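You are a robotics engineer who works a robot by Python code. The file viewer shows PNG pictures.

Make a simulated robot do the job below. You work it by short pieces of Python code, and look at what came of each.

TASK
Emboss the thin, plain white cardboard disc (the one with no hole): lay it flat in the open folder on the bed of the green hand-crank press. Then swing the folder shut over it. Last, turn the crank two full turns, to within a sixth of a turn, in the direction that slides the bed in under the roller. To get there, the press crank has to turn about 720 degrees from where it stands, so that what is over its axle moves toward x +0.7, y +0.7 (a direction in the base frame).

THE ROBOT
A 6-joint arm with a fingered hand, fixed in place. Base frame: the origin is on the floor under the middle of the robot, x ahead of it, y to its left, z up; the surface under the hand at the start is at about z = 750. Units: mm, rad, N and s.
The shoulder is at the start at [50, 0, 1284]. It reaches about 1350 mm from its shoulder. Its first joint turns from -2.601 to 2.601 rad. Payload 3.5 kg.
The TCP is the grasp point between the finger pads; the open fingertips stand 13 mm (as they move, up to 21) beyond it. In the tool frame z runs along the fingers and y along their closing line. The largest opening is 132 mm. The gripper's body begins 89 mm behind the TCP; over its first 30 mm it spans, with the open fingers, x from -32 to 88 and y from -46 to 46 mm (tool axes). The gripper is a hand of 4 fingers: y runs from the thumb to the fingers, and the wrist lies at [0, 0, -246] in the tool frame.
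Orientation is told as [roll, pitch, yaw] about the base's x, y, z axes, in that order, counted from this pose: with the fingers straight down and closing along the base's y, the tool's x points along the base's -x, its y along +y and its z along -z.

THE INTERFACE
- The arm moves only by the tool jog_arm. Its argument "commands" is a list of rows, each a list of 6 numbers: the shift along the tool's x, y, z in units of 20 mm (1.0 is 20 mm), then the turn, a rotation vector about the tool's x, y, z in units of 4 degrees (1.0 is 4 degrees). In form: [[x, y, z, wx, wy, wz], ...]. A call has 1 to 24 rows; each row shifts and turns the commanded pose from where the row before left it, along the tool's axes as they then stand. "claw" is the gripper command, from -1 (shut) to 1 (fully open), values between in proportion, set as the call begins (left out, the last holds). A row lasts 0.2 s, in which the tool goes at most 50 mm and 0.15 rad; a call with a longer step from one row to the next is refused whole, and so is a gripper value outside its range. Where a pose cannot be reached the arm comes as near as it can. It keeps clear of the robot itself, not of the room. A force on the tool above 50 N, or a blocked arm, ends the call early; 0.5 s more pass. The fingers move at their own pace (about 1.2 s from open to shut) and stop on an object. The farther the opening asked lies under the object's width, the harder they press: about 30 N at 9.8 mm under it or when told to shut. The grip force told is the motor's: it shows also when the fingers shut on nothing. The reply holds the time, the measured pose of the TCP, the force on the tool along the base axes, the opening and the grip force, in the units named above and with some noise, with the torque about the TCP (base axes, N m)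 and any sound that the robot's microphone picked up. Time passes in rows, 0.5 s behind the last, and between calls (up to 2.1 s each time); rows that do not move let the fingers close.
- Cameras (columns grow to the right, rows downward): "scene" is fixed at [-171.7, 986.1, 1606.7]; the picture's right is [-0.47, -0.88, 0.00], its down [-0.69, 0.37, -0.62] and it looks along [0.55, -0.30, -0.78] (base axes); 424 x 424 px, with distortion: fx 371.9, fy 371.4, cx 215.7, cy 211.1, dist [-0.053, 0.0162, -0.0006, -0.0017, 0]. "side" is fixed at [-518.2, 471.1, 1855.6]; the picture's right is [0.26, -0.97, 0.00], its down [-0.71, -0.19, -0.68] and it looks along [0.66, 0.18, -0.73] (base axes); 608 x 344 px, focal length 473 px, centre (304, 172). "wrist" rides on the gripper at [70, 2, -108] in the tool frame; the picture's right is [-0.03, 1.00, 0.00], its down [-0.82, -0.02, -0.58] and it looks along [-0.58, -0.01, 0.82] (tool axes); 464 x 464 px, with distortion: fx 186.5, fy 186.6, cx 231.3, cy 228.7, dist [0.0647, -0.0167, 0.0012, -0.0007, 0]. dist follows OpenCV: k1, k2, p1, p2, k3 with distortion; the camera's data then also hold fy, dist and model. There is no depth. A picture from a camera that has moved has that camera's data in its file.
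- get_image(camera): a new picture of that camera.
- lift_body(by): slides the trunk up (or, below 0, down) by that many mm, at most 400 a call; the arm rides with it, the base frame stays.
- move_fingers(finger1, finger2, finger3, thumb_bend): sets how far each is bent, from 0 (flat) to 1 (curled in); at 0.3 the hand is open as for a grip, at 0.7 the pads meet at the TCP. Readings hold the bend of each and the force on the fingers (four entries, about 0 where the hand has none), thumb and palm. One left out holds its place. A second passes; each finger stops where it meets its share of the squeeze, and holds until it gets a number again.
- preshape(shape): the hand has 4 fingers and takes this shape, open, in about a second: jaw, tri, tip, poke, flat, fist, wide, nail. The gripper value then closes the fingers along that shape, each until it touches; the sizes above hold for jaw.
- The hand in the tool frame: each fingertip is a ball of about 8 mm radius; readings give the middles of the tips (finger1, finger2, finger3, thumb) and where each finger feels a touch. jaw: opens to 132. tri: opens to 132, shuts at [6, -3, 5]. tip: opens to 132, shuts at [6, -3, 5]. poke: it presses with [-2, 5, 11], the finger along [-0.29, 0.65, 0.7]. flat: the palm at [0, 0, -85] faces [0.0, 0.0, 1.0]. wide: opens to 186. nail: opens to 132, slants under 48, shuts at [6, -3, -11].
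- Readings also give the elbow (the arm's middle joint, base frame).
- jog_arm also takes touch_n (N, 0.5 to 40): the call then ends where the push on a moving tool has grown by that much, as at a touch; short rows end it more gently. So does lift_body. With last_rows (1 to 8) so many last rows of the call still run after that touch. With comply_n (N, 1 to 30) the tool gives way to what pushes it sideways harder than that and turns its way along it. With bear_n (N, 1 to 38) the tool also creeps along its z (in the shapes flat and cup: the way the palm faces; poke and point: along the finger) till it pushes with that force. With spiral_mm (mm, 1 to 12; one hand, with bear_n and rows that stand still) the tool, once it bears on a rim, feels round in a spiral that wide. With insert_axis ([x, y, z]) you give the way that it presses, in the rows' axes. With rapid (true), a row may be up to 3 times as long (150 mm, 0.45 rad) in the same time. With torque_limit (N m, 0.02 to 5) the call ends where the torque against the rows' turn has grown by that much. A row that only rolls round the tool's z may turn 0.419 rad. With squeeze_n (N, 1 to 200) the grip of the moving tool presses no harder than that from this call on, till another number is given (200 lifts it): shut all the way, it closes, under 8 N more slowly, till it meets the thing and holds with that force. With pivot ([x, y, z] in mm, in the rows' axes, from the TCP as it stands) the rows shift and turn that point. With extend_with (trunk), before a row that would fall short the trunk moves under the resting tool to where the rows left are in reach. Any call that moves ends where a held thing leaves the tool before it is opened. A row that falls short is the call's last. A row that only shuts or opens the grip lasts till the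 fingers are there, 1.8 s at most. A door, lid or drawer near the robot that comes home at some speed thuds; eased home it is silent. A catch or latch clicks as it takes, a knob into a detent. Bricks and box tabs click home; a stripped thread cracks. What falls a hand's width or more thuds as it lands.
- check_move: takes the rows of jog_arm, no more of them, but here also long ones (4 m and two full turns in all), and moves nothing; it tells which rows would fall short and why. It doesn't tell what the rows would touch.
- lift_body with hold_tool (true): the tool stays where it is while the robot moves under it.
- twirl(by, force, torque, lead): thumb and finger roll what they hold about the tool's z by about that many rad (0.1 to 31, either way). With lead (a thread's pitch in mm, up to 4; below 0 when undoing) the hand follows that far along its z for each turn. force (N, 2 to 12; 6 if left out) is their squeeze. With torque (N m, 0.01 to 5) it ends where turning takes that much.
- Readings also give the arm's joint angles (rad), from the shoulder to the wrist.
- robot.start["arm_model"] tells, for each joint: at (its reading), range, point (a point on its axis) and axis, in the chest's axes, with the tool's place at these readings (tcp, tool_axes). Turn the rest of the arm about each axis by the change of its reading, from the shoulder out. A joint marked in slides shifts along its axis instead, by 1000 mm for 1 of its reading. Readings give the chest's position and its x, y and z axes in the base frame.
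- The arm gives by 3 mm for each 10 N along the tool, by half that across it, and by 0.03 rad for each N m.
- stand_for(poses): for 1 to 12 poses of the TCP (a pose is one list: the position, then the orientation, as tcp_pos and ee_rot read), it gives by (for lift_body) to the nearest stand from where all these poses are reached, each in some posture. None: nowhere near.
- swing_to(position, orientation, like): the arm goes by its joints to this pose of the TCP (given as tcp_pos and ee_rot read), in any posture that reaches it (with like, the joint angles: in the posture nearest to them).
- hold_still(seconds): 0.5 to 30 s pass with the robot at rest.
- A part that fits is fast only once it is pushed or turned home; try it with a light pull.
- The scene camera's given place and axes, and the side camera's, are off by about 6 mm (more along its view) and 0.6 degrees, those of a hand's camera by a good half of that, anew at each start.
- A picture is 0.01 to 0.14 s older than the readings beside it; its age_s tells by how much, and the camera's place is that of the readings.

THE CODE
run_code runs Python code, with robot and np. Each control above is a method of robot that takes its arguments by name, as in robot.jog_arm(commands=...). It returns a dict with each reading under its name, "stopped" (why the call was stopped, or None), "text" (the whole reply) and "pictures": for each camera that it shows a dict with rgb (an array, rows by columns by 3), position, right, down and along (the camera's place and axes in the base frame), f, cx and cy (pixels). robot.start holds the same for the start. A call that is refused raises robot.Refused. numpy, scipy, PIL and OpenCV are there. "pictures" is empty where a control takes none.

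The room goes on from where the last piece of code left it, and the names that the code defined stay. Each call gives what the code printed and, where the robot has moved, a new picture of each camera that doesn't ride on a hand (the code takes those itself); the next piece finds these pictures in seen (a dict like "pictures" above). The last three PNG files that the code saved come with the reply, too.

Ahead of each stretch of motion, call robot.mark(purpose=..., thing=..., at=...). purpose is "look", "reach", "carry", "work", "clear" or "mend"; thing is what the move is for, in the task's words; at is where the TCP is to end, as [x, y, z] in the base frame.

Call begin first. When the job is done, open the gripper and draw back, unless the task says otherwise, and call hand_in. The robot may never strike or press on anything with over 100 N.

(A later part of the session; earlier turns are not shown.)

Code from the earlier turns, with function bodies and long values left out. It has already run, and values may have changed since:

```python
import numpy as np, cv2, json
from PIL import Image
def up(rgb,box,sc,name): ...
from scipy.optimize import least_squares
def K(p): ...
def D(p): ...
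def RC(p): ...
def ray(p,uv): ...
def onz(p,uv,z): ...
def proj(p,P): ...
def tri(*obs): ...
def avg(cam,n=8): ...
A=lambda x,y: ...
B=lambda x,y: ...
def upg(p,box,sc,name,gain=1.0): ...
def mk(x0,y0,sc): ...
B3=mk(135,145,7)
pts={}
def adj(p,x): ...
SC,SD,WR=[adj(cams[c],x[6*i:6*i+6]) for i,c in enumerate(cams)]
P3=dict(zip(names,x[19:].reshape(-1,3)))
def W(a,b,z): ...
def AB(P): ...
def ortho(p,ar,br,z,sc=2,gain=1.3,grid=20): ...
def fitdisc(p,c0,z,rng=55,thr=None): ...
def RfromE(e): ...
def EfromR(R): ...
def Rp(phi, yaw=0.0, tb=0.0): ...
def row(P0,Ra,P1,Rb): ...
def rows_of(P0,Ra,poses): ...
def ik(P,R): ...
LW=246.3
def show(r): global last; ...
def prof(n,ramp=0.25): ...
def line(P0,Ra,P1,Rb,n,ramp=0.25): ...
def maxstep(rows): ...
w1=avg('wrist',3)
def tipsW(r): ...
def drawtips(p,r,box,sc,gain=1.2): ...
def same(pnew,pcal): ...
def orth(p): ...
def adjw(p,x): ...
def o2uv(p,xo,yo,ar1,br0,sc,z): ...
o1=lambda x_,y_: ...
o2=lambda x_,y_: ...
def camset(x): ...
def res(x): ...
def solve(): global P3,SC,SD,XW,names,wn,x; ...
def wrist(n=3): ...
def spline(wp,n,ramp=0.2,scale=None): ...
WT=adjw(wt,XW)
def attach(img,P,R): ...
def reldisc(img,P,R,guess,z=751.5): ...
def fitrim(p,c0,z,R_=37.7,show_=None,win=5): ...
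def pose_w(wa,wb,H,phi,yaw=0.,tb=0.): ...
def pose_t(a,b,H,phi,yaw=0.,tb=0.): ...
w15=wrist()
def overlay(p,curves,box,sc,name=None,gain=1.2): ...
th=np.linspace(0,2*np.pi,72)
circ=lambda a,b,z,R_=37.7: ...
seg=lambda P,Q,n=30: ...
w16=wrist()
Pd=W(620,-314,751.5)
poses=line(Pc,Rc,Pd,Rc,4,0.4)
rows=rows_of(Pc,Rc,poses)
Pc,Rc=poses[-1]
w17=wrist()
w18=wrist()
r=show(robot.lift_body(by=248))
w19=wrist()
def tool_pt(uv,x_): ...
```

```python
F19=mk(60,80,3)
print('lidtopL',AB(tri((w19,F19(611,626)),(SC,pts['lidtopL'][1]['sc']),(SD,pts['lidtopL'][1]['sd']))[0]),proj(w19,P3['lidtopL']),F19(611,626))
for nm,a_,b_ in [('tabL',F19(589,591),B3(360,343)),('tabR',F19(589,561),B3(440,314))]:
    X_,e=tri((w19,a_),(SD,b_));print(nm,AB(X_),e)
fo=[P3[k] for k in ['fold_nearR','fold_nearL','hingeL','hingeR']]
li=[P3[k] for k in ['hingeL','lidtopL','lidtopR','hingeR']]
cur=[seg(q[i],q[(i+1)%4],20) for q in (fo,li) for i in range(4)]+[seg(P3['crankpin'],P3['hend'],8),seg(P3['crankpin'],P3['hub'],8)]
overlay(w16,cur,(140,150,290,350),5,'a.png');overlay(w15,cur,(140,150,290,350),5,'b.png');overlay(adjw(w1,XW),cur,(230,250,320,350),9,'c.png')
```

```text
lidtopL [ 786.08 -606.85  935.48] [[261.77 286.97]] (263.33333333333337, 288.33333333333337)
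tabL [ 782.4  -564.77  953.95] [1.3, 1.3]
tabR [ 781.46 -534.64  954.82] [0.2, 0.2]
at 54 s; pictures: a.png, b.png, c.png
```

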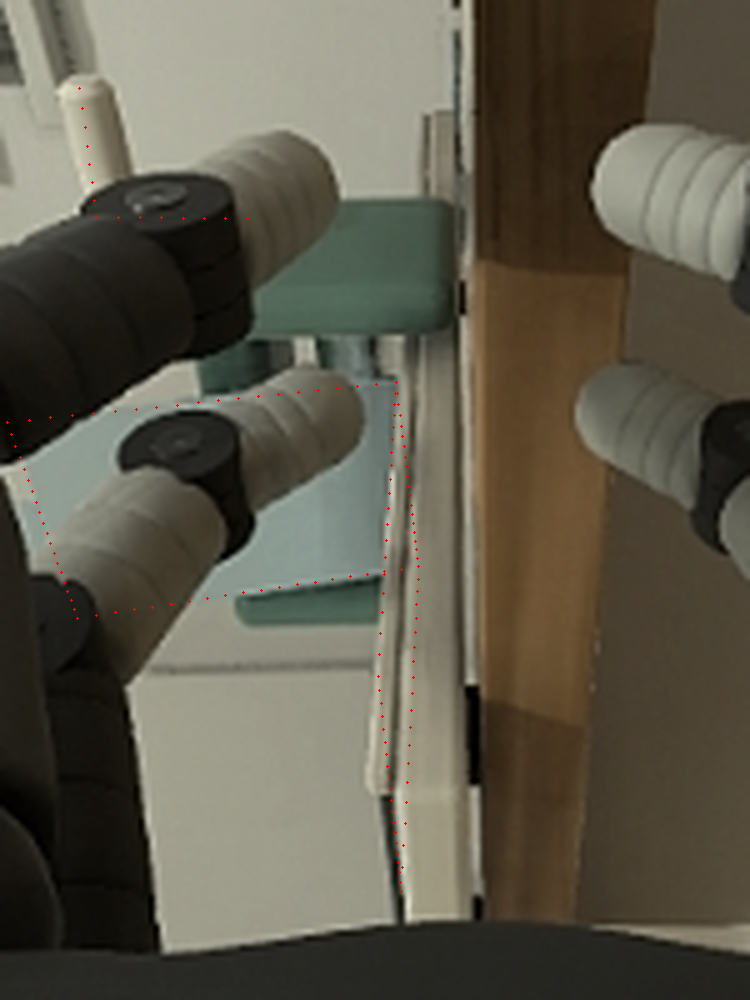

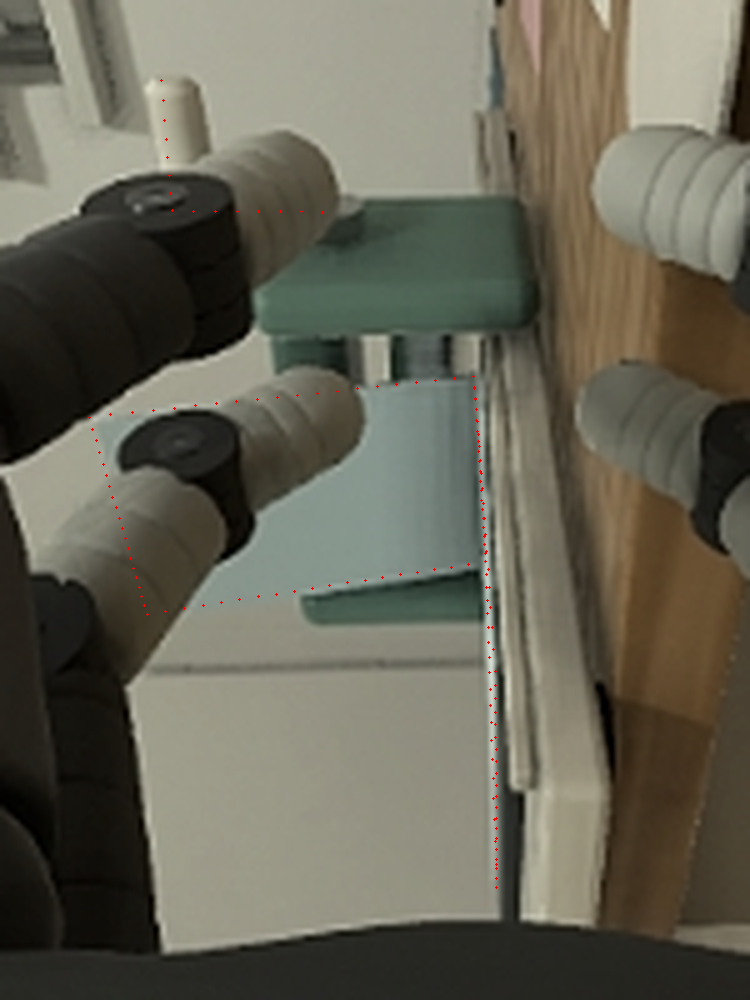

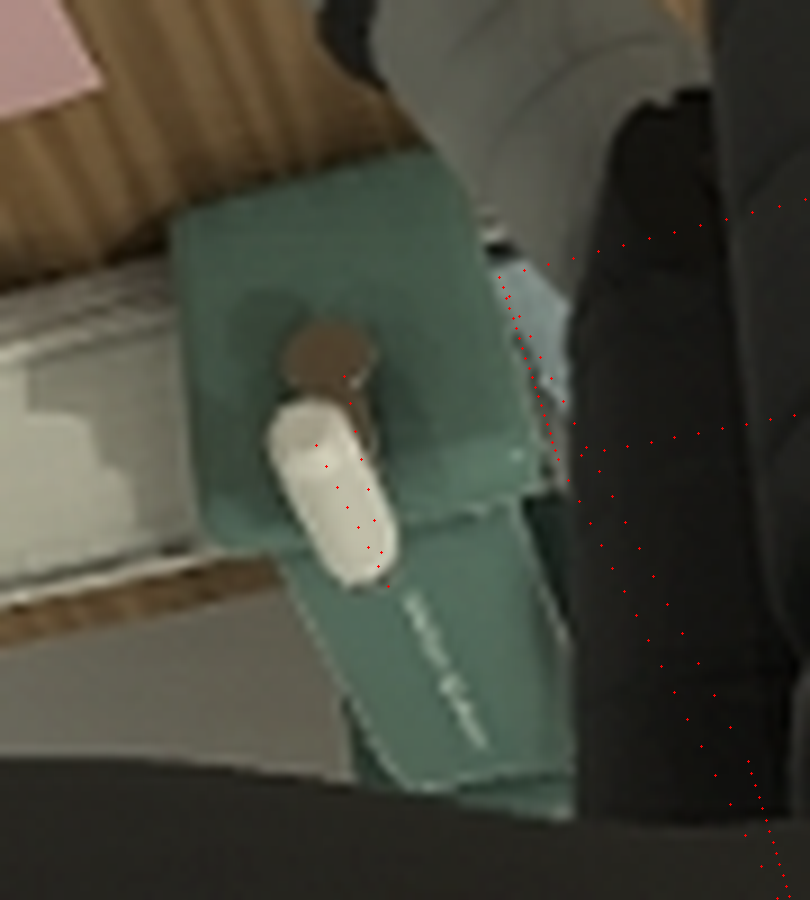

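```python
H=999.7
Pc,Rc=pose_t(621.3,-313.8,H,0)
us=prof(13,0.3)
poses=[pose_t(621.3+(729-621.3)*u,-313.8+(-548.5+313.8)*np.sin(u*np.pi/2)**1.0*0.5+(-548.5+313.8)*u*0.5,H,43.5*u) for u in us]
for P,R in poses: print(AB(P),AB(P+63.5*R[:,2]))
rows=rows_of(Pc,Rc,poses);print(maxstep(rows),robot.check_move(commands=rows)['text'])
r=show(robot.jog_arm(commands=rows));Pc,Rc=poses[-1];print(AB(Pc),r['finger forces'])
w20=wrist();overlay(w20,cur,(100,40,400,340),3,'a.png')
sc2=same(avg('scene',4),SC);sd2=same(avg('side',4),SD)
Image.fromarray(np.hstack([overlay(sc2,[],(130,280,250,400),6),overlay(sd2,[],(150,180,270,300),6)])).save('b.png')
```

```text
[ 622.82 -318.05  997.07] [ 686.31 -318.05  996.39]
[ 627.37 -330.78  989.17] [ 690.81 -330.78  986.45]
[ 634.95 -351.89  976.03] [ 698.16 -351.89  969.93]
[ 645.57 -380.92  957.77] [ 708.14 -380.92  946.95]
[ 657.4  -412.11  937.69] [ 718.86 -412.11  921.7 ]
[ 669.23 -441.55  918.05] [ 729.14 -441.55  897.  ]
[ 681.07 -468.74  898.97] [ 739.01 -468.74  873.  ]
[ 692.9  -493.27  880.6 ] [ 748.48 -493.27  849.89]
[ 704.73 -514.78  863.05] [ 757.56 -514.78  827.82]
[ 715.35 -531.31  848.11] [ 765.4  -531.31  809.03]
[ 722.93 -541.43  837.95] [ 770.82 -541.43  796.25]
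[ 727.48 -546.82  832.08] [ 774.01 -546.82  788.86]
[ 729.   -548.5   830.16] [ 775.06 -548.5   786.45]
(np.float64(38.931951485174125), np.float64(0.08340707256361637)) every row is in reach
fingertips at the last pose, as now bent (base frame): [[140.0, 889.0, 821.0], [115.0, 915.0, 822.0], [121.0, 921.0, 830.0], [146.0, 895.0, 829.0]]
stop None | t 56.8 abz [ 730.23 -547.65  831.3 ] phi 43.4 x_ab [-0.01  1.   -0.  ] H 1000.6 F(abz) [-0.28 -0.85  0.3 ] op 0.1 10.5 chest 1000.1 J [-1.634, 0.0, 0.148, 0.152, -0.674, -1.075, -2.107]
[ 729.   -548.5   830.16] [9.3, 9.3, 9.1, 0.0, 9.4, 0.0]
at 57 s; pictures: scene, side, a.png, b.png
```

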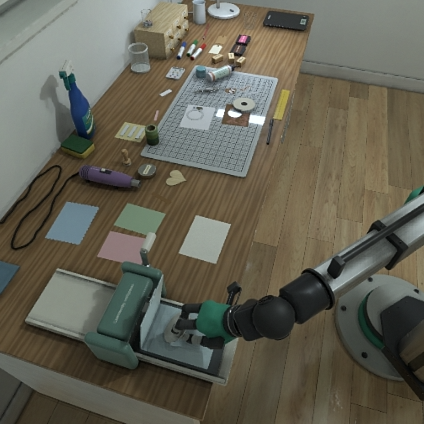

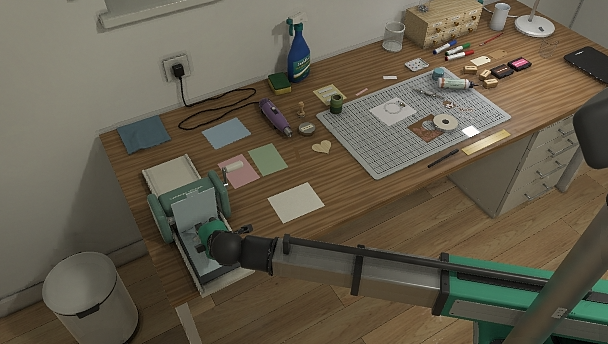

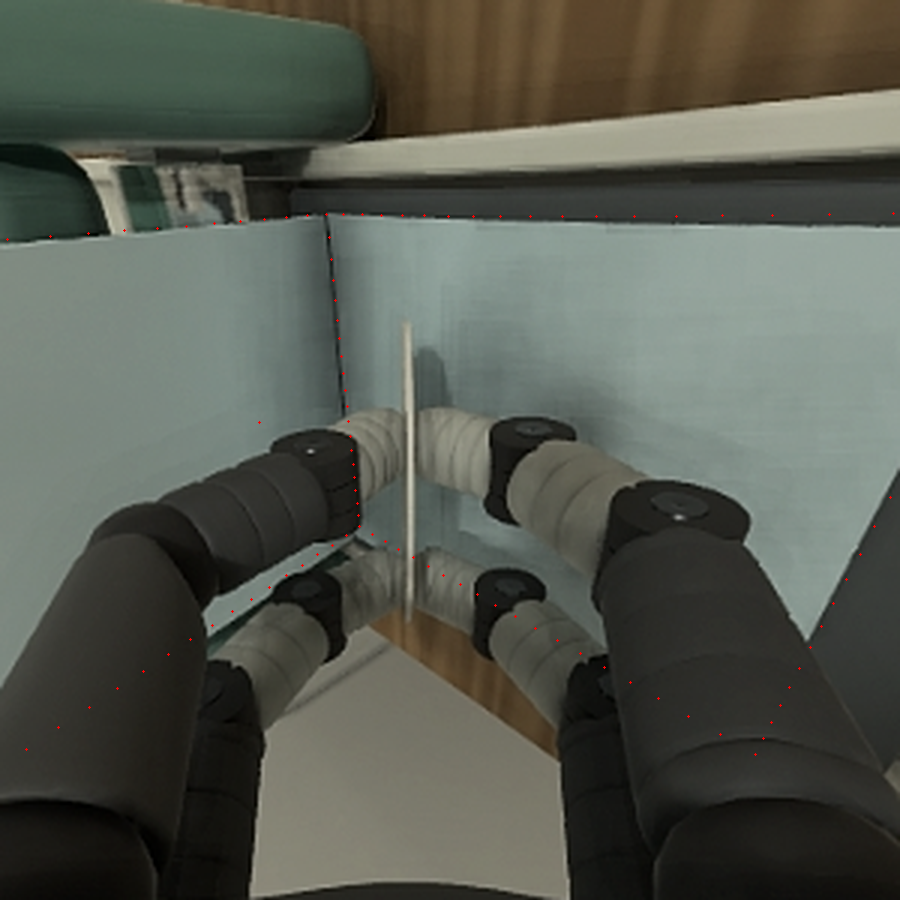

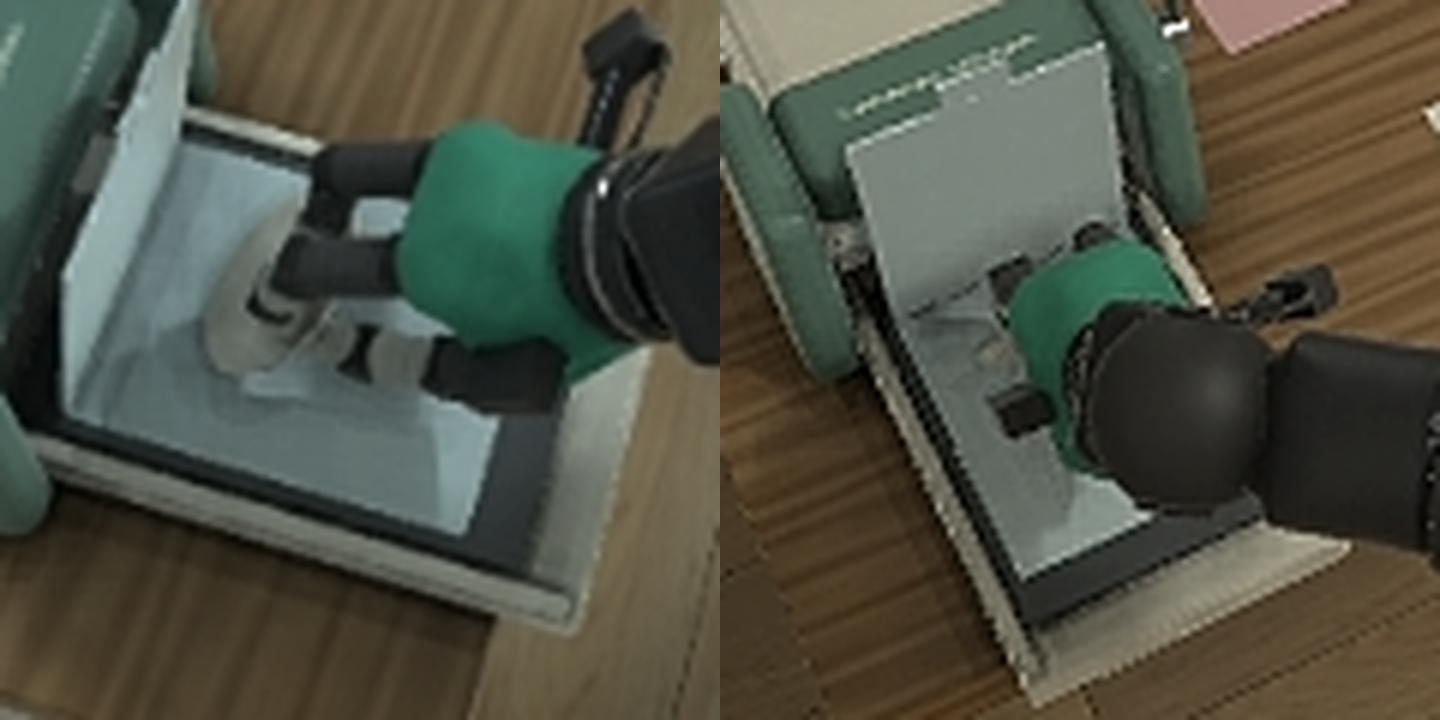

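```python
poses=[pose_t(729,-548.5-0.7*u,H,43.5+1.5*u) for u in (0.6,1)]
rows=rows_of(Pc,Rc,poses)
r=show(robot.jog_arm(commands=rows));Pc,Rc=poses[-1];print(AB(Pc),r['finger forces'])
w21=wrist();overlay(w21,[],(150,100,330,280),5,'a.png')
robot.mark(purpose='clear',thing='white cardboard disc',at=[float(v) for v in W(660,-549,826)])
r=show(robot.jog_arm(commands=[[0]*6],claw=-0.85));print(r['finger forces'],r['fingertips'])
w22=wrist();overlay(w22,[],(150,100,330,280),5,'b.png')
sc2=same(avg('scene',4),SC);overlay(sc2,[],(130,280,250,400),7,'c.png')
```

```text
stop None | t 57.4 abz [ 729.59 -549.42  826.2 ] phi 45.3 x_ab [-0.01  1.   -0.  ] H 1001.3 F(abz) [-0.21  0.21  0.4 ] op 0.1 10.1 chest 1001.6 J [-1.63, 0.0, 0.15, 0.154, -0.641, -1.089, -2.126]
[ 729.   -549.2   825.54] [9.3, 9.3, 9.1, 0.1, 9.4, 0.0]
stop None | t 58.7 abz [ 729.52 -549.21  826.  ] phi 45.3 x_ab [-0.01  1.   -0.  ] H 1001.1 F(abz) [-0.07  0.21  0.8 ] op 9.5 0.0 chest 1001.5 J [-1.63, 0.0, 0.15, 0.154, -0.641, -1.089, -2.126]
[0.0, 0.0, 0.0, 0.1, 0.0, 0.0] [[17.7, 12.8, 5.1], [-18.3, 12.7, 4.8], [-17.9, -13.3, 5.2], [17.2, -11.4, 5.2]]
at 59 s; pictures: scene, side, a.png, b.png, c.png
```

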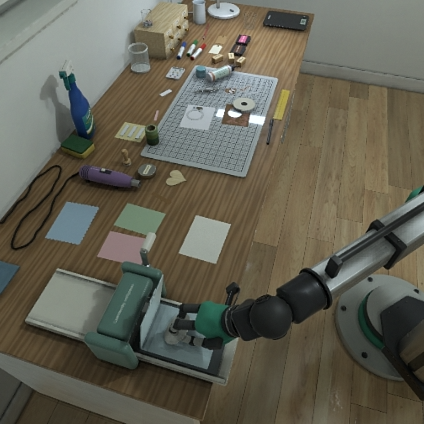

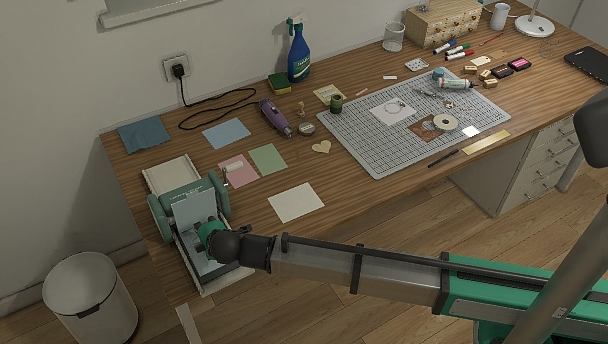

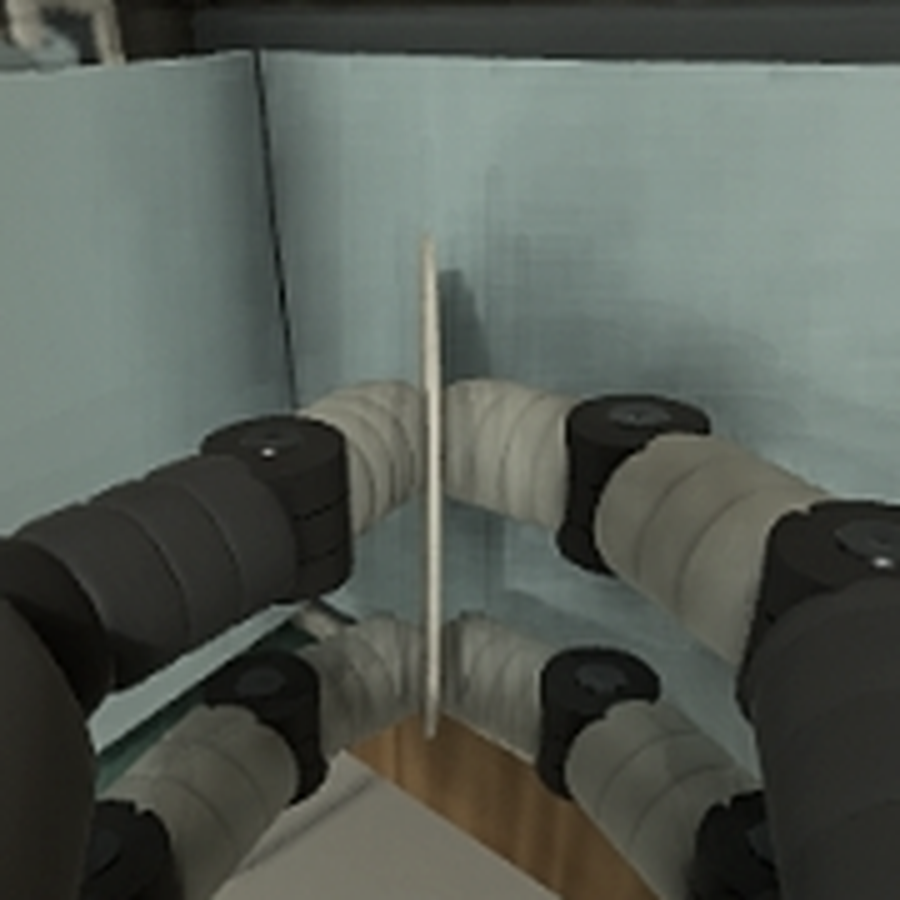

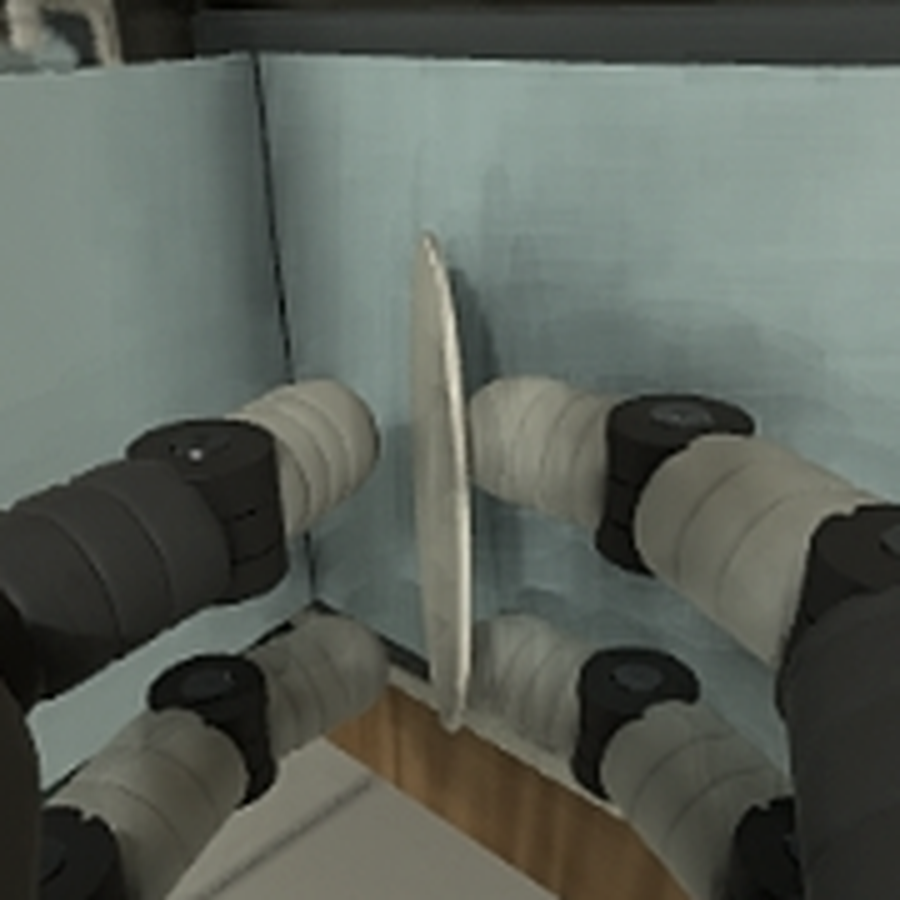

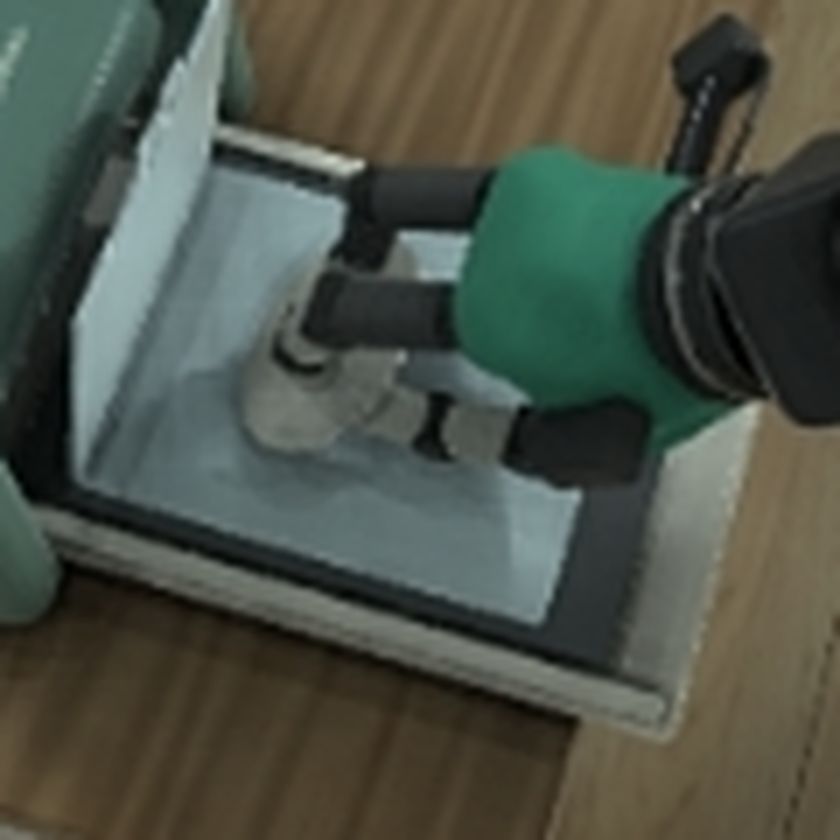

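```python
poses=[pose_t(a,-549.2,H,45) for a in (694,682)]
rows=rows_of(Pc,Rc,poses)
r=show(robot.jog_arm(commands=rows));Pc,Rc=poses[-1];print(AB(Pc),r['finger forces'])
w23=wrist();overlay(w23,[],(80,60,380,360),3,'a.png')
sc2=same(avg('scene',4),SC);overlay(sc2,[],(130,280,250,400),7,'b.png')
```

```text
stop None | t 59.5 abz [ 681.3 -547.8  826.1] phi 45.4 x_ab [-0.01  1.   -0.  ] H 1001.5 F(abz) [ 0.99  0.42 -0.3 ] op 9.3 0.0 chest 1001.5 J [-1.676, 0.0, 0.134, 0.138, -0.658, -1.117, -2.086]
[ 682.   -549.2   825.54] [0.0, 0.2, 0.0, 0.0, 0.0, 0.0]
at 60 s; pictures: scene, side, a.png, b.png
```

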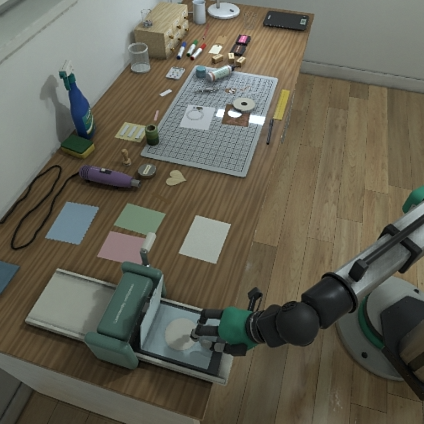

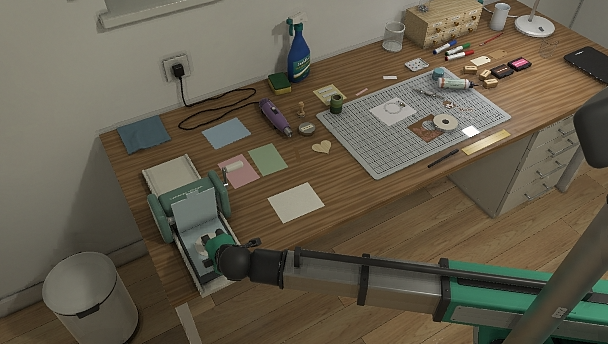

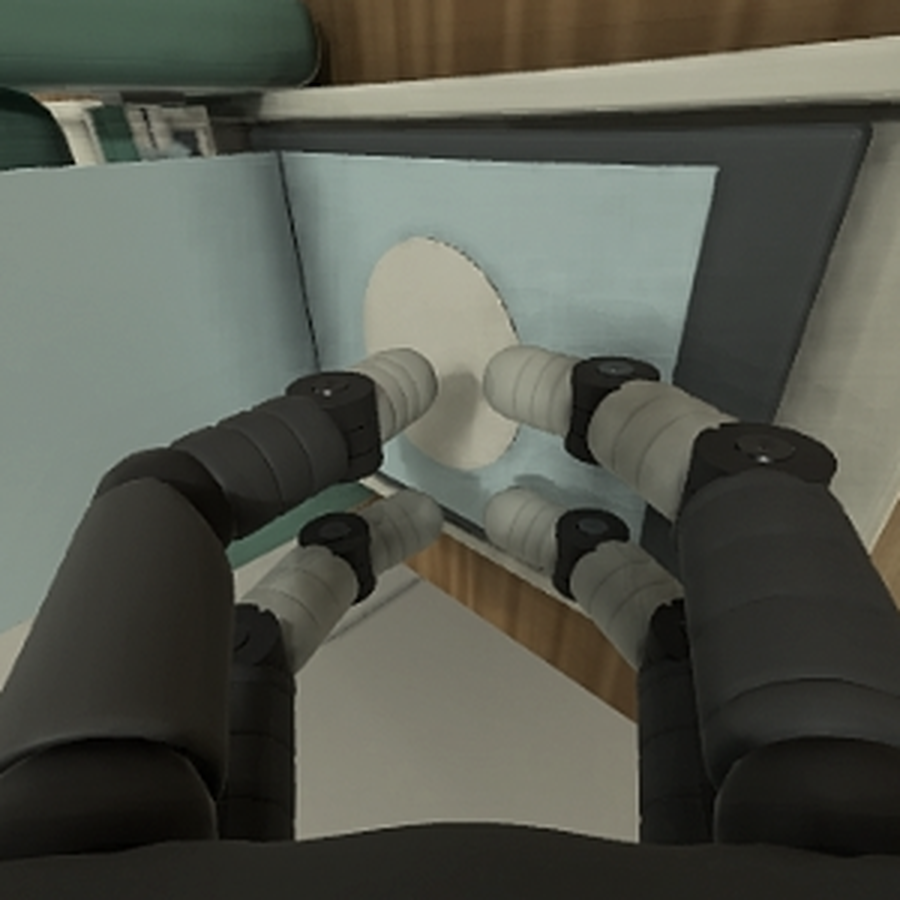

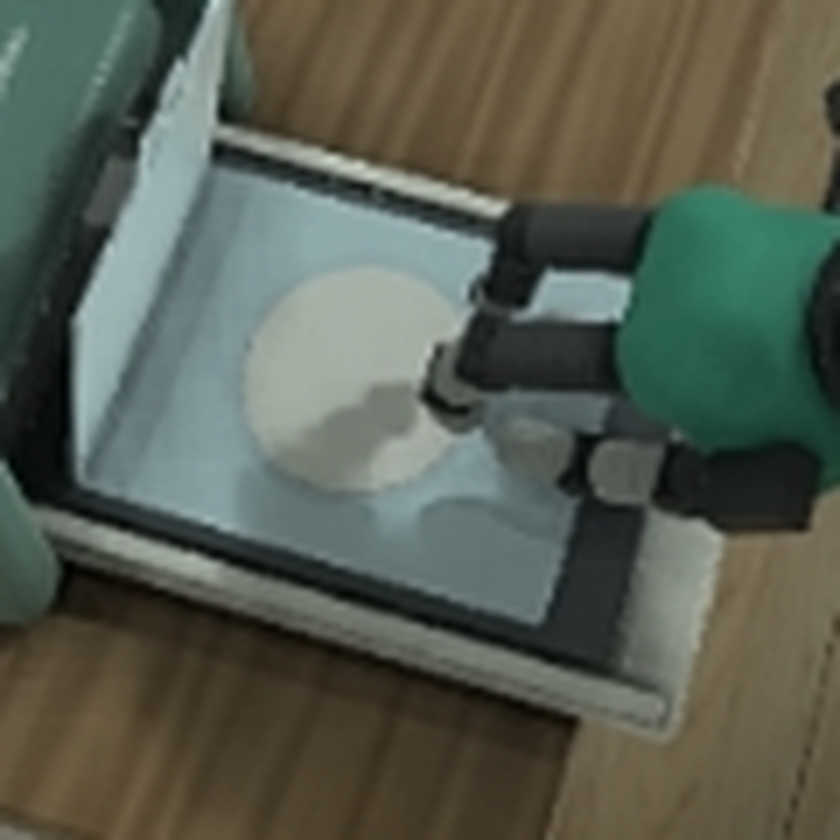

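```python
def fitrim2(p,c0,z,R_=37.7):
    sc_=4;rng=55
    f=ortho(p,(c0[0]-rng,c0[0]+rng),(c0[1]-rng,c0[1]+rng),z,sc_,1.0,0).astype(np.float32)
    g=cv2.GaussianBlur((f[...,0]-f[...,2])/(f.mean(2)+1)*150,(0,0),2);c=np.array(c0,float)
    for wn_ in [9,4,3]:
        Q=[]
        for t in np.linspace(0,2*np.pi,180,endpoint=False):
            rr=np.arange(R_-wn_,R_+wn_,0.1);aa=c[0]+rr*np.cos(t);bb=c[1]+rr*np.sin(t)
            v=cv2.remap(g,((bb-c0[1]+rng)*sc_).astype(np.float32)[None],((c0[0]+rng-aa)*sc_).astype(np.float32)[None],cv2.INTER_LINEAR)[0]
            i=(-np.gradient(v)).argmax()
            if v[:5].mean()-v[-5:].mean()>12:Q.append((aa[i],bb[i]))
        Q=np.array(Q);c=least_squares(lambda u:np.linalg.norm(Q-u,axis=1)-R_,c,loss='cauchy',f_scale=0.5).x
    return c,len(Q)
print('disc',fitrim2(w23,(735,-549),782),fitrim2(sc2,(735,-549),782))
G=mk(80,60,3)
print('folder corner',AB(tri((w23,G(718,168)),(SC,pts['fold_nearR'][1]['sc']),(SD,pts['fold_nearR'][1]['sd']))[0]),'hingeR',AB(tri((w23,G(279,151)),(w20,mk(100,40,3)(326,213)),(SC,pts['hingeR'][1]['sc']))[0]))
HG=np.array([811.,781.])
def fing(yt):
    t=[6,24.5,44,74];return np.array([[yt,5],[np.interp(yt,t,[19.5,35,51,68]),np.interp(yt,t,[-14,-14.5,-16.5,-18])],[np.interp(yt,t,[35,47,54,58]),np.interp(yt,t,[-42,-43,-45,-47])],[32,-85]])
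def balls(a,H_,phi,yt,sgn):
    p=np.radians(phi);zv=np.array([np.cos(p),-np.sin(p)]);yv=np.array([-np.sin(p),-np.cos(p)]);T=np.array([a,H_-LW*np.sin(p)])
    F=fing(yt);rad=[8,9,11,12];out=[]
    for i in range(3):
        for u in np.linspace(0,1,9): q=F[i]*(1-u)+F[i+1]*u;out.append([*(T+sgn*q[0]*yv+q[1]*zv),rad[i]*(1-u)+rad[i+1]*u])
    return np.array(out)
def liddist(B_,al,L=176):
    d=np.array([-np.cos(np.radians(al)),np.sin(np.radians(al))]);v=B_[:,:2]-HG;t=np.clip(v@d,0,L)
    e=np.linalg.norm(v-t[:,None]*d,axis=1)-B_[:,2]-1.3;i=e.argmin();return e[i],i,t[i]
def simul(path,H_,yt,al=81.):
    for a,phi in path:
        U=balls(a,H_,phi,yt,-1);Lw=balls(a,H_,phi,yt,1)
        while liddist(U,al)[0]<0 and al>-3: al-=0.2
        eu=liddist(U,al);el=liddist(Lw,al)
        af=al
        while liddist(Lw,af)[0]>0 and af>0: af-=0.5
        rl=np.linalg.norm(Lw[0,:2]-HG);ru=np.linalg.norm(U[0,:2]-HG)
        print('a %.0f phi %.1f z %.0f | lid %.1f up gap %.1f (ball %d r %.0f) rtip %.0f | low gap %.1f (ball %d) rlow %.0f free-fall to %.0f | low z %.0f'%(a,phi,H_-LW*np.sin(np.radians(phi)),al,*eu,ru,el[0],el[1],rl,af,(Lw[:,1]-Lw[:,2]).min()))
def solve_pose(H_,yt,ang,r_,which=-1):
    # put the upper (-1) or lower (+1) tip's middle at polar (ang,r) about the hinge
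    tg=HG+r_*np.array([-np.cos(np.radians(ang)),np.sin(np.radians(ang))])
    return least_squares(lambda u:balls(u[0],H_,u[1],yt,which)[0,:2]-tg,[tg[0],50],bounds=([0,0],[2000,95])).x
H2=1055;yt=31
path=[(700,38),(735,29),(762,26.5),(779,27)]+[solve_pose(H2,yt,an,r_) for an,r_ in [(86,178),(84,168),(78,160),(70,158),(62,156),(54,150),(46,142),(38,132),(30,122),(25,116)]]
simul(path,H2,yt)
```

```text
disc (array([ 738.36, -550.94]), 141) (array([ 737.52, -548.39]), 156)
folder corner [ 656.52 -492.91  784.22] hingeR [ 809.58 -493.24  783.4 ]
a 700 phi 38.0 z 903 | lid 81.0 up gap 55.1 (ball 0 r 156) rtip 169 | low gap 100.5 (ball 0) rlow 158 free-fall to 40 | low z 868
a 735 phi 29.0 z 936 | lid 81.0 up gap 20.3 (ball 0 r 176) rtip 188 | low gap 56.7 (ball 0) rlow 152 free-fall to 58 | low z 898
a 762 phi 26.5 z 945 | lid 81.0 up gap 6.8 (ball 0 r 176) rtip 192 | low gap 27.4 (ball 0) rlow 146 free-fall to 70 | low z 907
a 779 phi 27.0 z 943 | lid 81.0 up gap 10.3 (ball 0 r 176) rtip 188 | low gap 11.1 (ball 0) rlow 139 free-fall to 76 | low z 905
a 779 phi 29.4 z 934 | lid 81.0 up gap 4.9 (ball 2 r 176) rtip 178 | low gap 13.7 (ball 0) rlow 131 free-fall to 74 | low z 897
a 773 phi 32.0 z 924 | lid 79.0 up gap 0.4 (ball 5 r 176) rtip 168 | low gap 18.3 (ball 0) rlow 125 free-fall to 70 | low z 888
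a 756 phi 34.7 z 915 | lid 72.8 up gap 0.1 (ball 7 r 176) rtip 160 | low gap 25.0 (ball 0) rlow 126 free-fall to 61 | low z 879
a 734 phi 36.8 z 908 | lid 65.8 up gap 0.0 (ball 7 r 176) rtip 158 | low gap 33.3 (ball 0) rlow 134 free-fall to 51 | low z 872
a 714 phi 39.6 z 898 | lid 65.8 up gap 0.6 (ball 7 r 175) rtip 156 | low gap 56.7 (ball 0) rlow 144 free-fall to 42 | low z 863
a 698 phi 44.1 z 884 | lid 65.8 up gap 19.2 (ball 8 r 169) rtip 150 | low gap 79.0 (ball 0) rlow 152 free-fall to 34 | low z 850
a 685 phi 49.8 z 867 | lid 65.8 up gap 32.3 (ball 16 r 176) rtip 142 | low gap 98.4 (ball 0) rlow 159 free-fall to 26 | low z 835
a 678 phi 56.6 z 849 | lid 65.8 up gap 38.9 (ball 17 r 168) rtip 132 | low gap 113.5 (ball 0) rlow 163 free-fall to 21 | low z 820
a 675 phi 64.3 z 833 | lid 65.8 up gap 42.0 (ball 17 r 148) rtip 122 | low gap 123.9 (ball 26) rlow 165 free-fall to 17 | low z 807
a 675 phi 69.7 z 824 | lid 65.8 up gap 41.9 (ball 17 r 135) rtip 116 | low gap 119.3 (ball 26) rlow 166 free-fall to 15 | low z 801
at 60 s; pictures: none, as the robot has not moved
```

```python
HG=np.array([810.,783.])
def simul(path,H_,yt,al=81.,sub=12):
    path=np.array(path,float);prev=path[0]
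    for q in path:
        for u in np.linspace(0,1,sub+1)[1:]:
            a,phi=prev*(1-u)+q*u;U=balls(a,H_,phi,yt,-1)
            while liddist(U,al)[0]<0 and al>-3: al-=0.1
        prev=q;Lw=balls(a,H_,phi,yt,1);eu=liddist(U,al);el=liddist(Lw,al);af=al
        while liddist(Lw,af)[0]>0 and af>0: af-=0.5
        rl=np.linalg.norm(Lw[0,:2]-HG);ru=np.linalg.norm(U[0,:2]-HG)
        print('a %.0f phi %.1f z %.0f | lid %.1f up gap %.1f (ball %d r %.0f) rtip %.0f | low gap %.1f (ball %d r %.0f) rlow %.0f free-fall to %.0f | low z %.0f'%(a,phi,H_-LW*np.sin(np.radians(phi)),al,*eu,ru,*el,rl,af,(Lw[:,1]-Lw[:,2]).min()))
for H2,yt in [(1055,31),(1055,26)]:
    print(H2,yt)
    path=[(700,38),(735,29),(762,26),(780,26.5)]+[solve_pose(H2,yt,an,r_) for an,r_ in [(86.5,178),(85,168),(79,161),(70,158),(62,156),(54,150),(46,143),(38,135),(30,127),(24,120),(20,116)]]
    simul(path,H2,yt)
```

```text
1055 31
a 700 phi 38.0 z 903 | lid 81.0 up gap 54.4 (ball 0 r 154) rtip 166 | low gap 99.8 (ball 0 r 111) rlow 156 free-fall to 40 | low z 868
a 735 phi 29.0 z 936 | lid 81.0 up gap 19.0 (ball 0 r 176) rtip 186 | low gap 56.1 (ball 0 r 135) rlow 150 free-fall to 58 | low z 898
a 762 phi 26.0 z 947 | lid 81.0 up gap 6.7 (ball 0 r 176) rtip 192 | low gap 26.1 (ball 0 r 141) rlow 146 free-fall to 70 | low z 908
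a 780 phi 26.5 z 945 | lid 81.0 up gap 11.7 (ball 0 r 176) rtip 188 | low gap 8.9 (ball 0 r 137) rlow 138 free-fall to 77 | low z 907
a 780 phi 28.9 z 936 | lid 81.0 up gap 6.1 (ball 3 r 176) rtip 178 | low gap 11.7 (ball 0 r 128) rlow 130 free-fall to 76 | low z 898
a 775 phi 31.4 z 927 | lid 80.0 up gap 0.0 (ball 5 r 176) rtip 168 | low gap 17.1 (ball 0 r 121) rlow 124 free-fall to 72 | low z 889
a 758 phi 33.8 z 918 | lid 73.7 up gap 0.1 (ball 7 r 176) rtip 161 | low gap 23.4 (ball 0 r 121) rlow 125 free-fall to 63 | low z 882
a 734 phi 36.2 z 909 | lid 65.7 up gap 0.1 (ball 7 r 176) rtip 158 | low gap 32.8 (ball 0 r 127) rlow 134 free-fall to 51 | low z 873
a 713 phi 39.1 z 900 | lid 58.5 up gap 0.2 (ball 0 r 156) rtip 156 | low gap 39.6 (ball 0 r 135) rlow 144 free-fall to 42 | low z 865
a 697 phi 43.5 z 885 | lid 50.4 up gap 0.1 (ball 0 r 150) rtip 150 | low gap 42.8 (ball 0 r 142) rlow 152 free-fall to 33 | low z 851
a 684 phi 48.9 z 869 | lid 42.2 up gap 0.2 (ball 0 r 143) rtip 143 | low gap 42.8 (ball 0 r 150) rlow 159 free-fall to 26 | low z 837
a 675 phi 55.3 z 853 | lid 34.0 up gap 0.1 (ball 0 r 135) rtip 135 | low gap 39.1 (ball 0 r 157) rlow 164 free-fall to 21 | low z 823
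a 670 phi 62.5 z 837 | lid 25.8 up gap 0.0 (ball 0 r 127) rtip 127 | low gap 26.4 (ball 10 r 176) rlow 169 free-fall to 16 | low z 810
a 670 phi 68.9 z 825 | lid 19.5 up gap 0.1 (ball 0 r 120) rtip 120 | low gap 13.7 (ball 10 r 176) rlow 170 free-fall to 14 | low z 801
a 670 phi 73.6 z 819 | lid 15.4 up gap 0.0 (ball 0 r 116) rtip 116 | low gap 5.1 (ball 7 r 176) rlow 170 free-fall to 13 | low z 797
1055 26
a 700 phi 38.0 z 903 | lid 81.0 up gap 58.1 (ball 0 r 150) rtip 165 | low gap 96.1 (ball 0 r 115) rlow 156 free-fall to 42 | low z 872
a 735 phi 29.0 z 936 | lid 81.0 up gap 21.2 (ball 0 r 176) rtip 182 | low gap 53.0 (ball 0 r 139) rlow 152 free-fall to 60 | low z 902
a 762 phi 26.0 z 947 | lid 81.0 up gap 3.0 (ball 0 r 176) rtip 188 | low gap 23.3 (ball 0 r 145) rlow 149 free-fall to 72 | low z 912
a 780 phi 26.5 z 945 | lid 81.0 up gap 7.2 (ball 0 r 176) rtip 184 | low gap 6.0 (ball 0 r 141) rlow 142 free-fall to 78 | low z 910
a 783 phi 27.8 z 940 | lid 81.0 up gap 6.3 (ball 3 r 176) rtip 178 | low gap 4.8 (ball 0 r 136) rlow 136 free-fall to 78 | low z 906
a 778 phi 30.4 z 930 | lid 80.1 up gap 0.1 (ball 5 r 176) rtip 168 | low gap 10.0 (ball 0 r 128) rlow 129 free-fall to 76 | low z 897
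a 761 phi 32.7 z 922 | lid 73.9 up gap 0.1 (ball 7 r 176) rtip 161 | low gap 15.5 (ball 0 r 126) rlow 129 free-fall to 67 | low z 889
a 737 phi 35.2 z 913 | lid 65.9 up gap 0.1 (ball 7 r 176) rtip 158 | low gap 24.1 (ball 0 r 131) rlow 135 free-fall to 55 | low z 881
a 717 phi 38.0 z 903 | lid 58.5 up gap 0.2 (ball 0 r 156) rtip 156 | low gap 29.9 (ball 0 r 138) rlow 143 free-fall to 46 | low z 872
a 701 phi 42.5 z 889 | lid 50.4 up gap 0.1 (ball 0 r 150) rtip 150 | low gap 32.8 (ball 0 r 143) rlow 149 free-fall to 37 | low z 858
a 688 phi 47.9 z 872 | lid 42.2 up gap 0.2 (ball 0 r 143) rtip 143 | low gap 33.0 (ball 0 r 148) rlow 154 free-fall to 30 | low z 843
a 680 phi 54.3 z 855 | lid 34.0 up gap 0.1 (ball 0 r 135) rtip 135 | low gap 30.1 (ball 0 r 153) rlow 158 free-fall to 24 | low z 828
a 675 phi 61.5 z 838 | lid 25.8 up gap 0.0 (ball 0 r 127) rtip 127 | low gap 19.0 (ball 11 r 176) rlow 160 free-fall to 19 | low z 814
a 674 phi 68.0 z 827 | lid 19.5 up gap 0.1 (ball 0 r 120) rtip 120 | low gap 6.2 (ball 11 r 176) rlow 161 free-fall to 17 | low z 804
a 675 phi 72.8 z 820 | lid 15.4 up gap 0.0 (ball 0 r 116) rtip 116 | low gap -2.6 (ball 10 r 176) rlow 161 free-fall to 15 | low z 799
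at 60 s; pictures: none, as the robot has not moved
```

```python
H2=1055;yt=31;bL=-549.7
Pd,_=pose_t(779.5,bL,H2,28.6)
robot.mark(purpose='reach',thing='folder',at=[float(v) for v in Pd])
r=show(robot.lift_body(by=54))
H=H2;Pc,Rc=pose_t(681.5,-548.3,H,45.2)
path=spline([(681.5,45.2),(705,36),(735,28.6),(760,25.6),(776,25.9),(779.5,28.6)],11,0.3,[1,4])
simul(path,H,yt,sub=3)
poses=[pose_t(a,-548.3+(bL+548.3)*min(1,(i+1)/5),H,ph) for i,(a,ph) in enumerate(path)]
rows=rows_of(Pc,Rc,poses);print(maxstep(rows),robot.check_move(commands=rows)['text'])
r=show(robot.jog_arm(commands=rows,claw=-0.3));Pc,Rc=poses[-1];print(AB(Pc),r['finger forces'],[AB(t) for t in tipsW(r)])
def lidcur(al):
    d=np.array([-np.cos(np.radians(al)),np.sin(np.radians(al))]);f=lambda r_,b:W(HG[0]+r_*d[0],b,HG[1]+r_*d[1])
    q=[f(0,-493),f(156,-493),f(156,-535),f(174,-535),f(174,-565),f(156,-565),f(156,-606),f(0,-606)]
    return [seg(q[i],q[i+1],12) for i in range(7)]
w24=wrist();overlay(w24,lidcur(81),(80,60,380,360),3,'a.png')
sc2=same(avg('scene',4),SC);overlay(sc2,lidcur(81),(110,240,250,380),7,'b.png')
```

```text
stop None | t 60.7 abz [ 682.92 -547.87  878.2 ] phi 45.3 x_ab [-0.01  1.   -0.  ] H 1053.3 F(abz) [0.35 0.07 0.6 ] op 9.3 0.1 chest 1052.6 J [-1.676, 0.0, 0.134, 0.138, -0.658, -1.117, -2.086]
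a 683 phi 44.6 z 882 | lid 81.0 up gap 72.8 (ball 0 r 132) rtip 156 | low gap 122.7 (ball 0 r 95) rlow 163 free-fall to 30 | low z 848
a 687 phi 42.8 z 888 | lid 81.0 up gap 68.3 (ball 0 r 138) rtip 158 | low gap 117.0 (ball 0 r 100) rlow 161 free-fall to 32 | low z 854
a 694 phi 39.8 z 897 | lid 81.0 up gap 60.4 (ball 0 r 148) rtip 163 | low gap 107.1 (ball 0 r 107) rlow 158 free-fall to 36 | low z 862
a 705 phi 36.0 z 910 | lid 81.0 up gap 49.2 (ball 0 r 160) rtip 171 | low gap 93.1 (ball 0 r 117) rlow 155 free-fall to 43 | low z 874
a 717 phi 32.6 z 922 | lid 81.0 up gap 36.5 (ball 0 r 172) rtip 178 | low gap 77.7 (ball 0 r 126) rlow 153 free-fall to 50 | low z 886
a 730 phi 29.5 z 934 | lid 81.0 up gap 23.1 (ball 0 r 176) rtip 185 | low gap 61.0 (ball 0 r 134) rlow 151 free-fall to 56 | low z 896
a 746 phi 26.9 z 944 | lid 81.0 up gap 12.6 (ball 0 r 176) rtip 191 | low gap 43.2 (ball 0 r 141) rlow 150 free-fall to 64 | low z 905
a 763 phi 25.4 z 949 | lid 81.0 up gap 9.0 (ball 0 r 176) rtip 194 | low gap 24.5 (ball 0 r 143) rlow 147 free-fall to 71 | low z 910
a 776 phi 26.0 z 947 | lid 81.0 up gap 10.6 (ball 0 r 176) rtip 190 | low gap 12.0 (ball 0 r 139) rlow 141 free-fall to 76 | low z 909
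a 779 phi 27.9 z 940 | lid 81.0 up gap 7.8 (ball 1 r 176) rtip 182 | low gap 11.3 (ball 0 r 132) rlow 133 free-fall to 76 | low z 902
a 780 phi 28.6 z 937 | lid 81.0 up gap 6.5 (ball 2 r 176) rtip 179 | low gap 11.7 (ball 0 r 129) rlow 131 free-fall to 76 | low z 899
(np.float64(18.253210831653146), np.float64(0.06579990263489324)) every row is in reach
fingertips at the last pose, as now bent (base frame): [[175.0, 926.0, 922.0], [150.0, 951.0, 922.0], [159.0, 960.0, 945.0], [184.0, 935.0, 945.0]]
stop None | t 63.2 abz [ 781.14 -549.78  936.9 ] phi 28.5 x_ab [-0.01  1.    0.  ] H 1054.3 F(abz) [-0.57  0.28  0.3 ] op 45.9 0.1 chest 1053.1 J [-1.623, 0.0, 0.154, 0.157, -0.946, -0.949, -1.967]
[ 779.5 -549.7  937.1] [0.1, 0.1, 0.1, 0.1, 0.0, 0.0] [array([ 770.52, -532.19,  907.18]), array([ 770.25, -568.2 ,  907.2 ]), array([ 801.09, -567.35,  961.79]), array([ 800.45, -531.16,  961.36])]
at 63 s; pictures: scene, side, a.png, b.png
```

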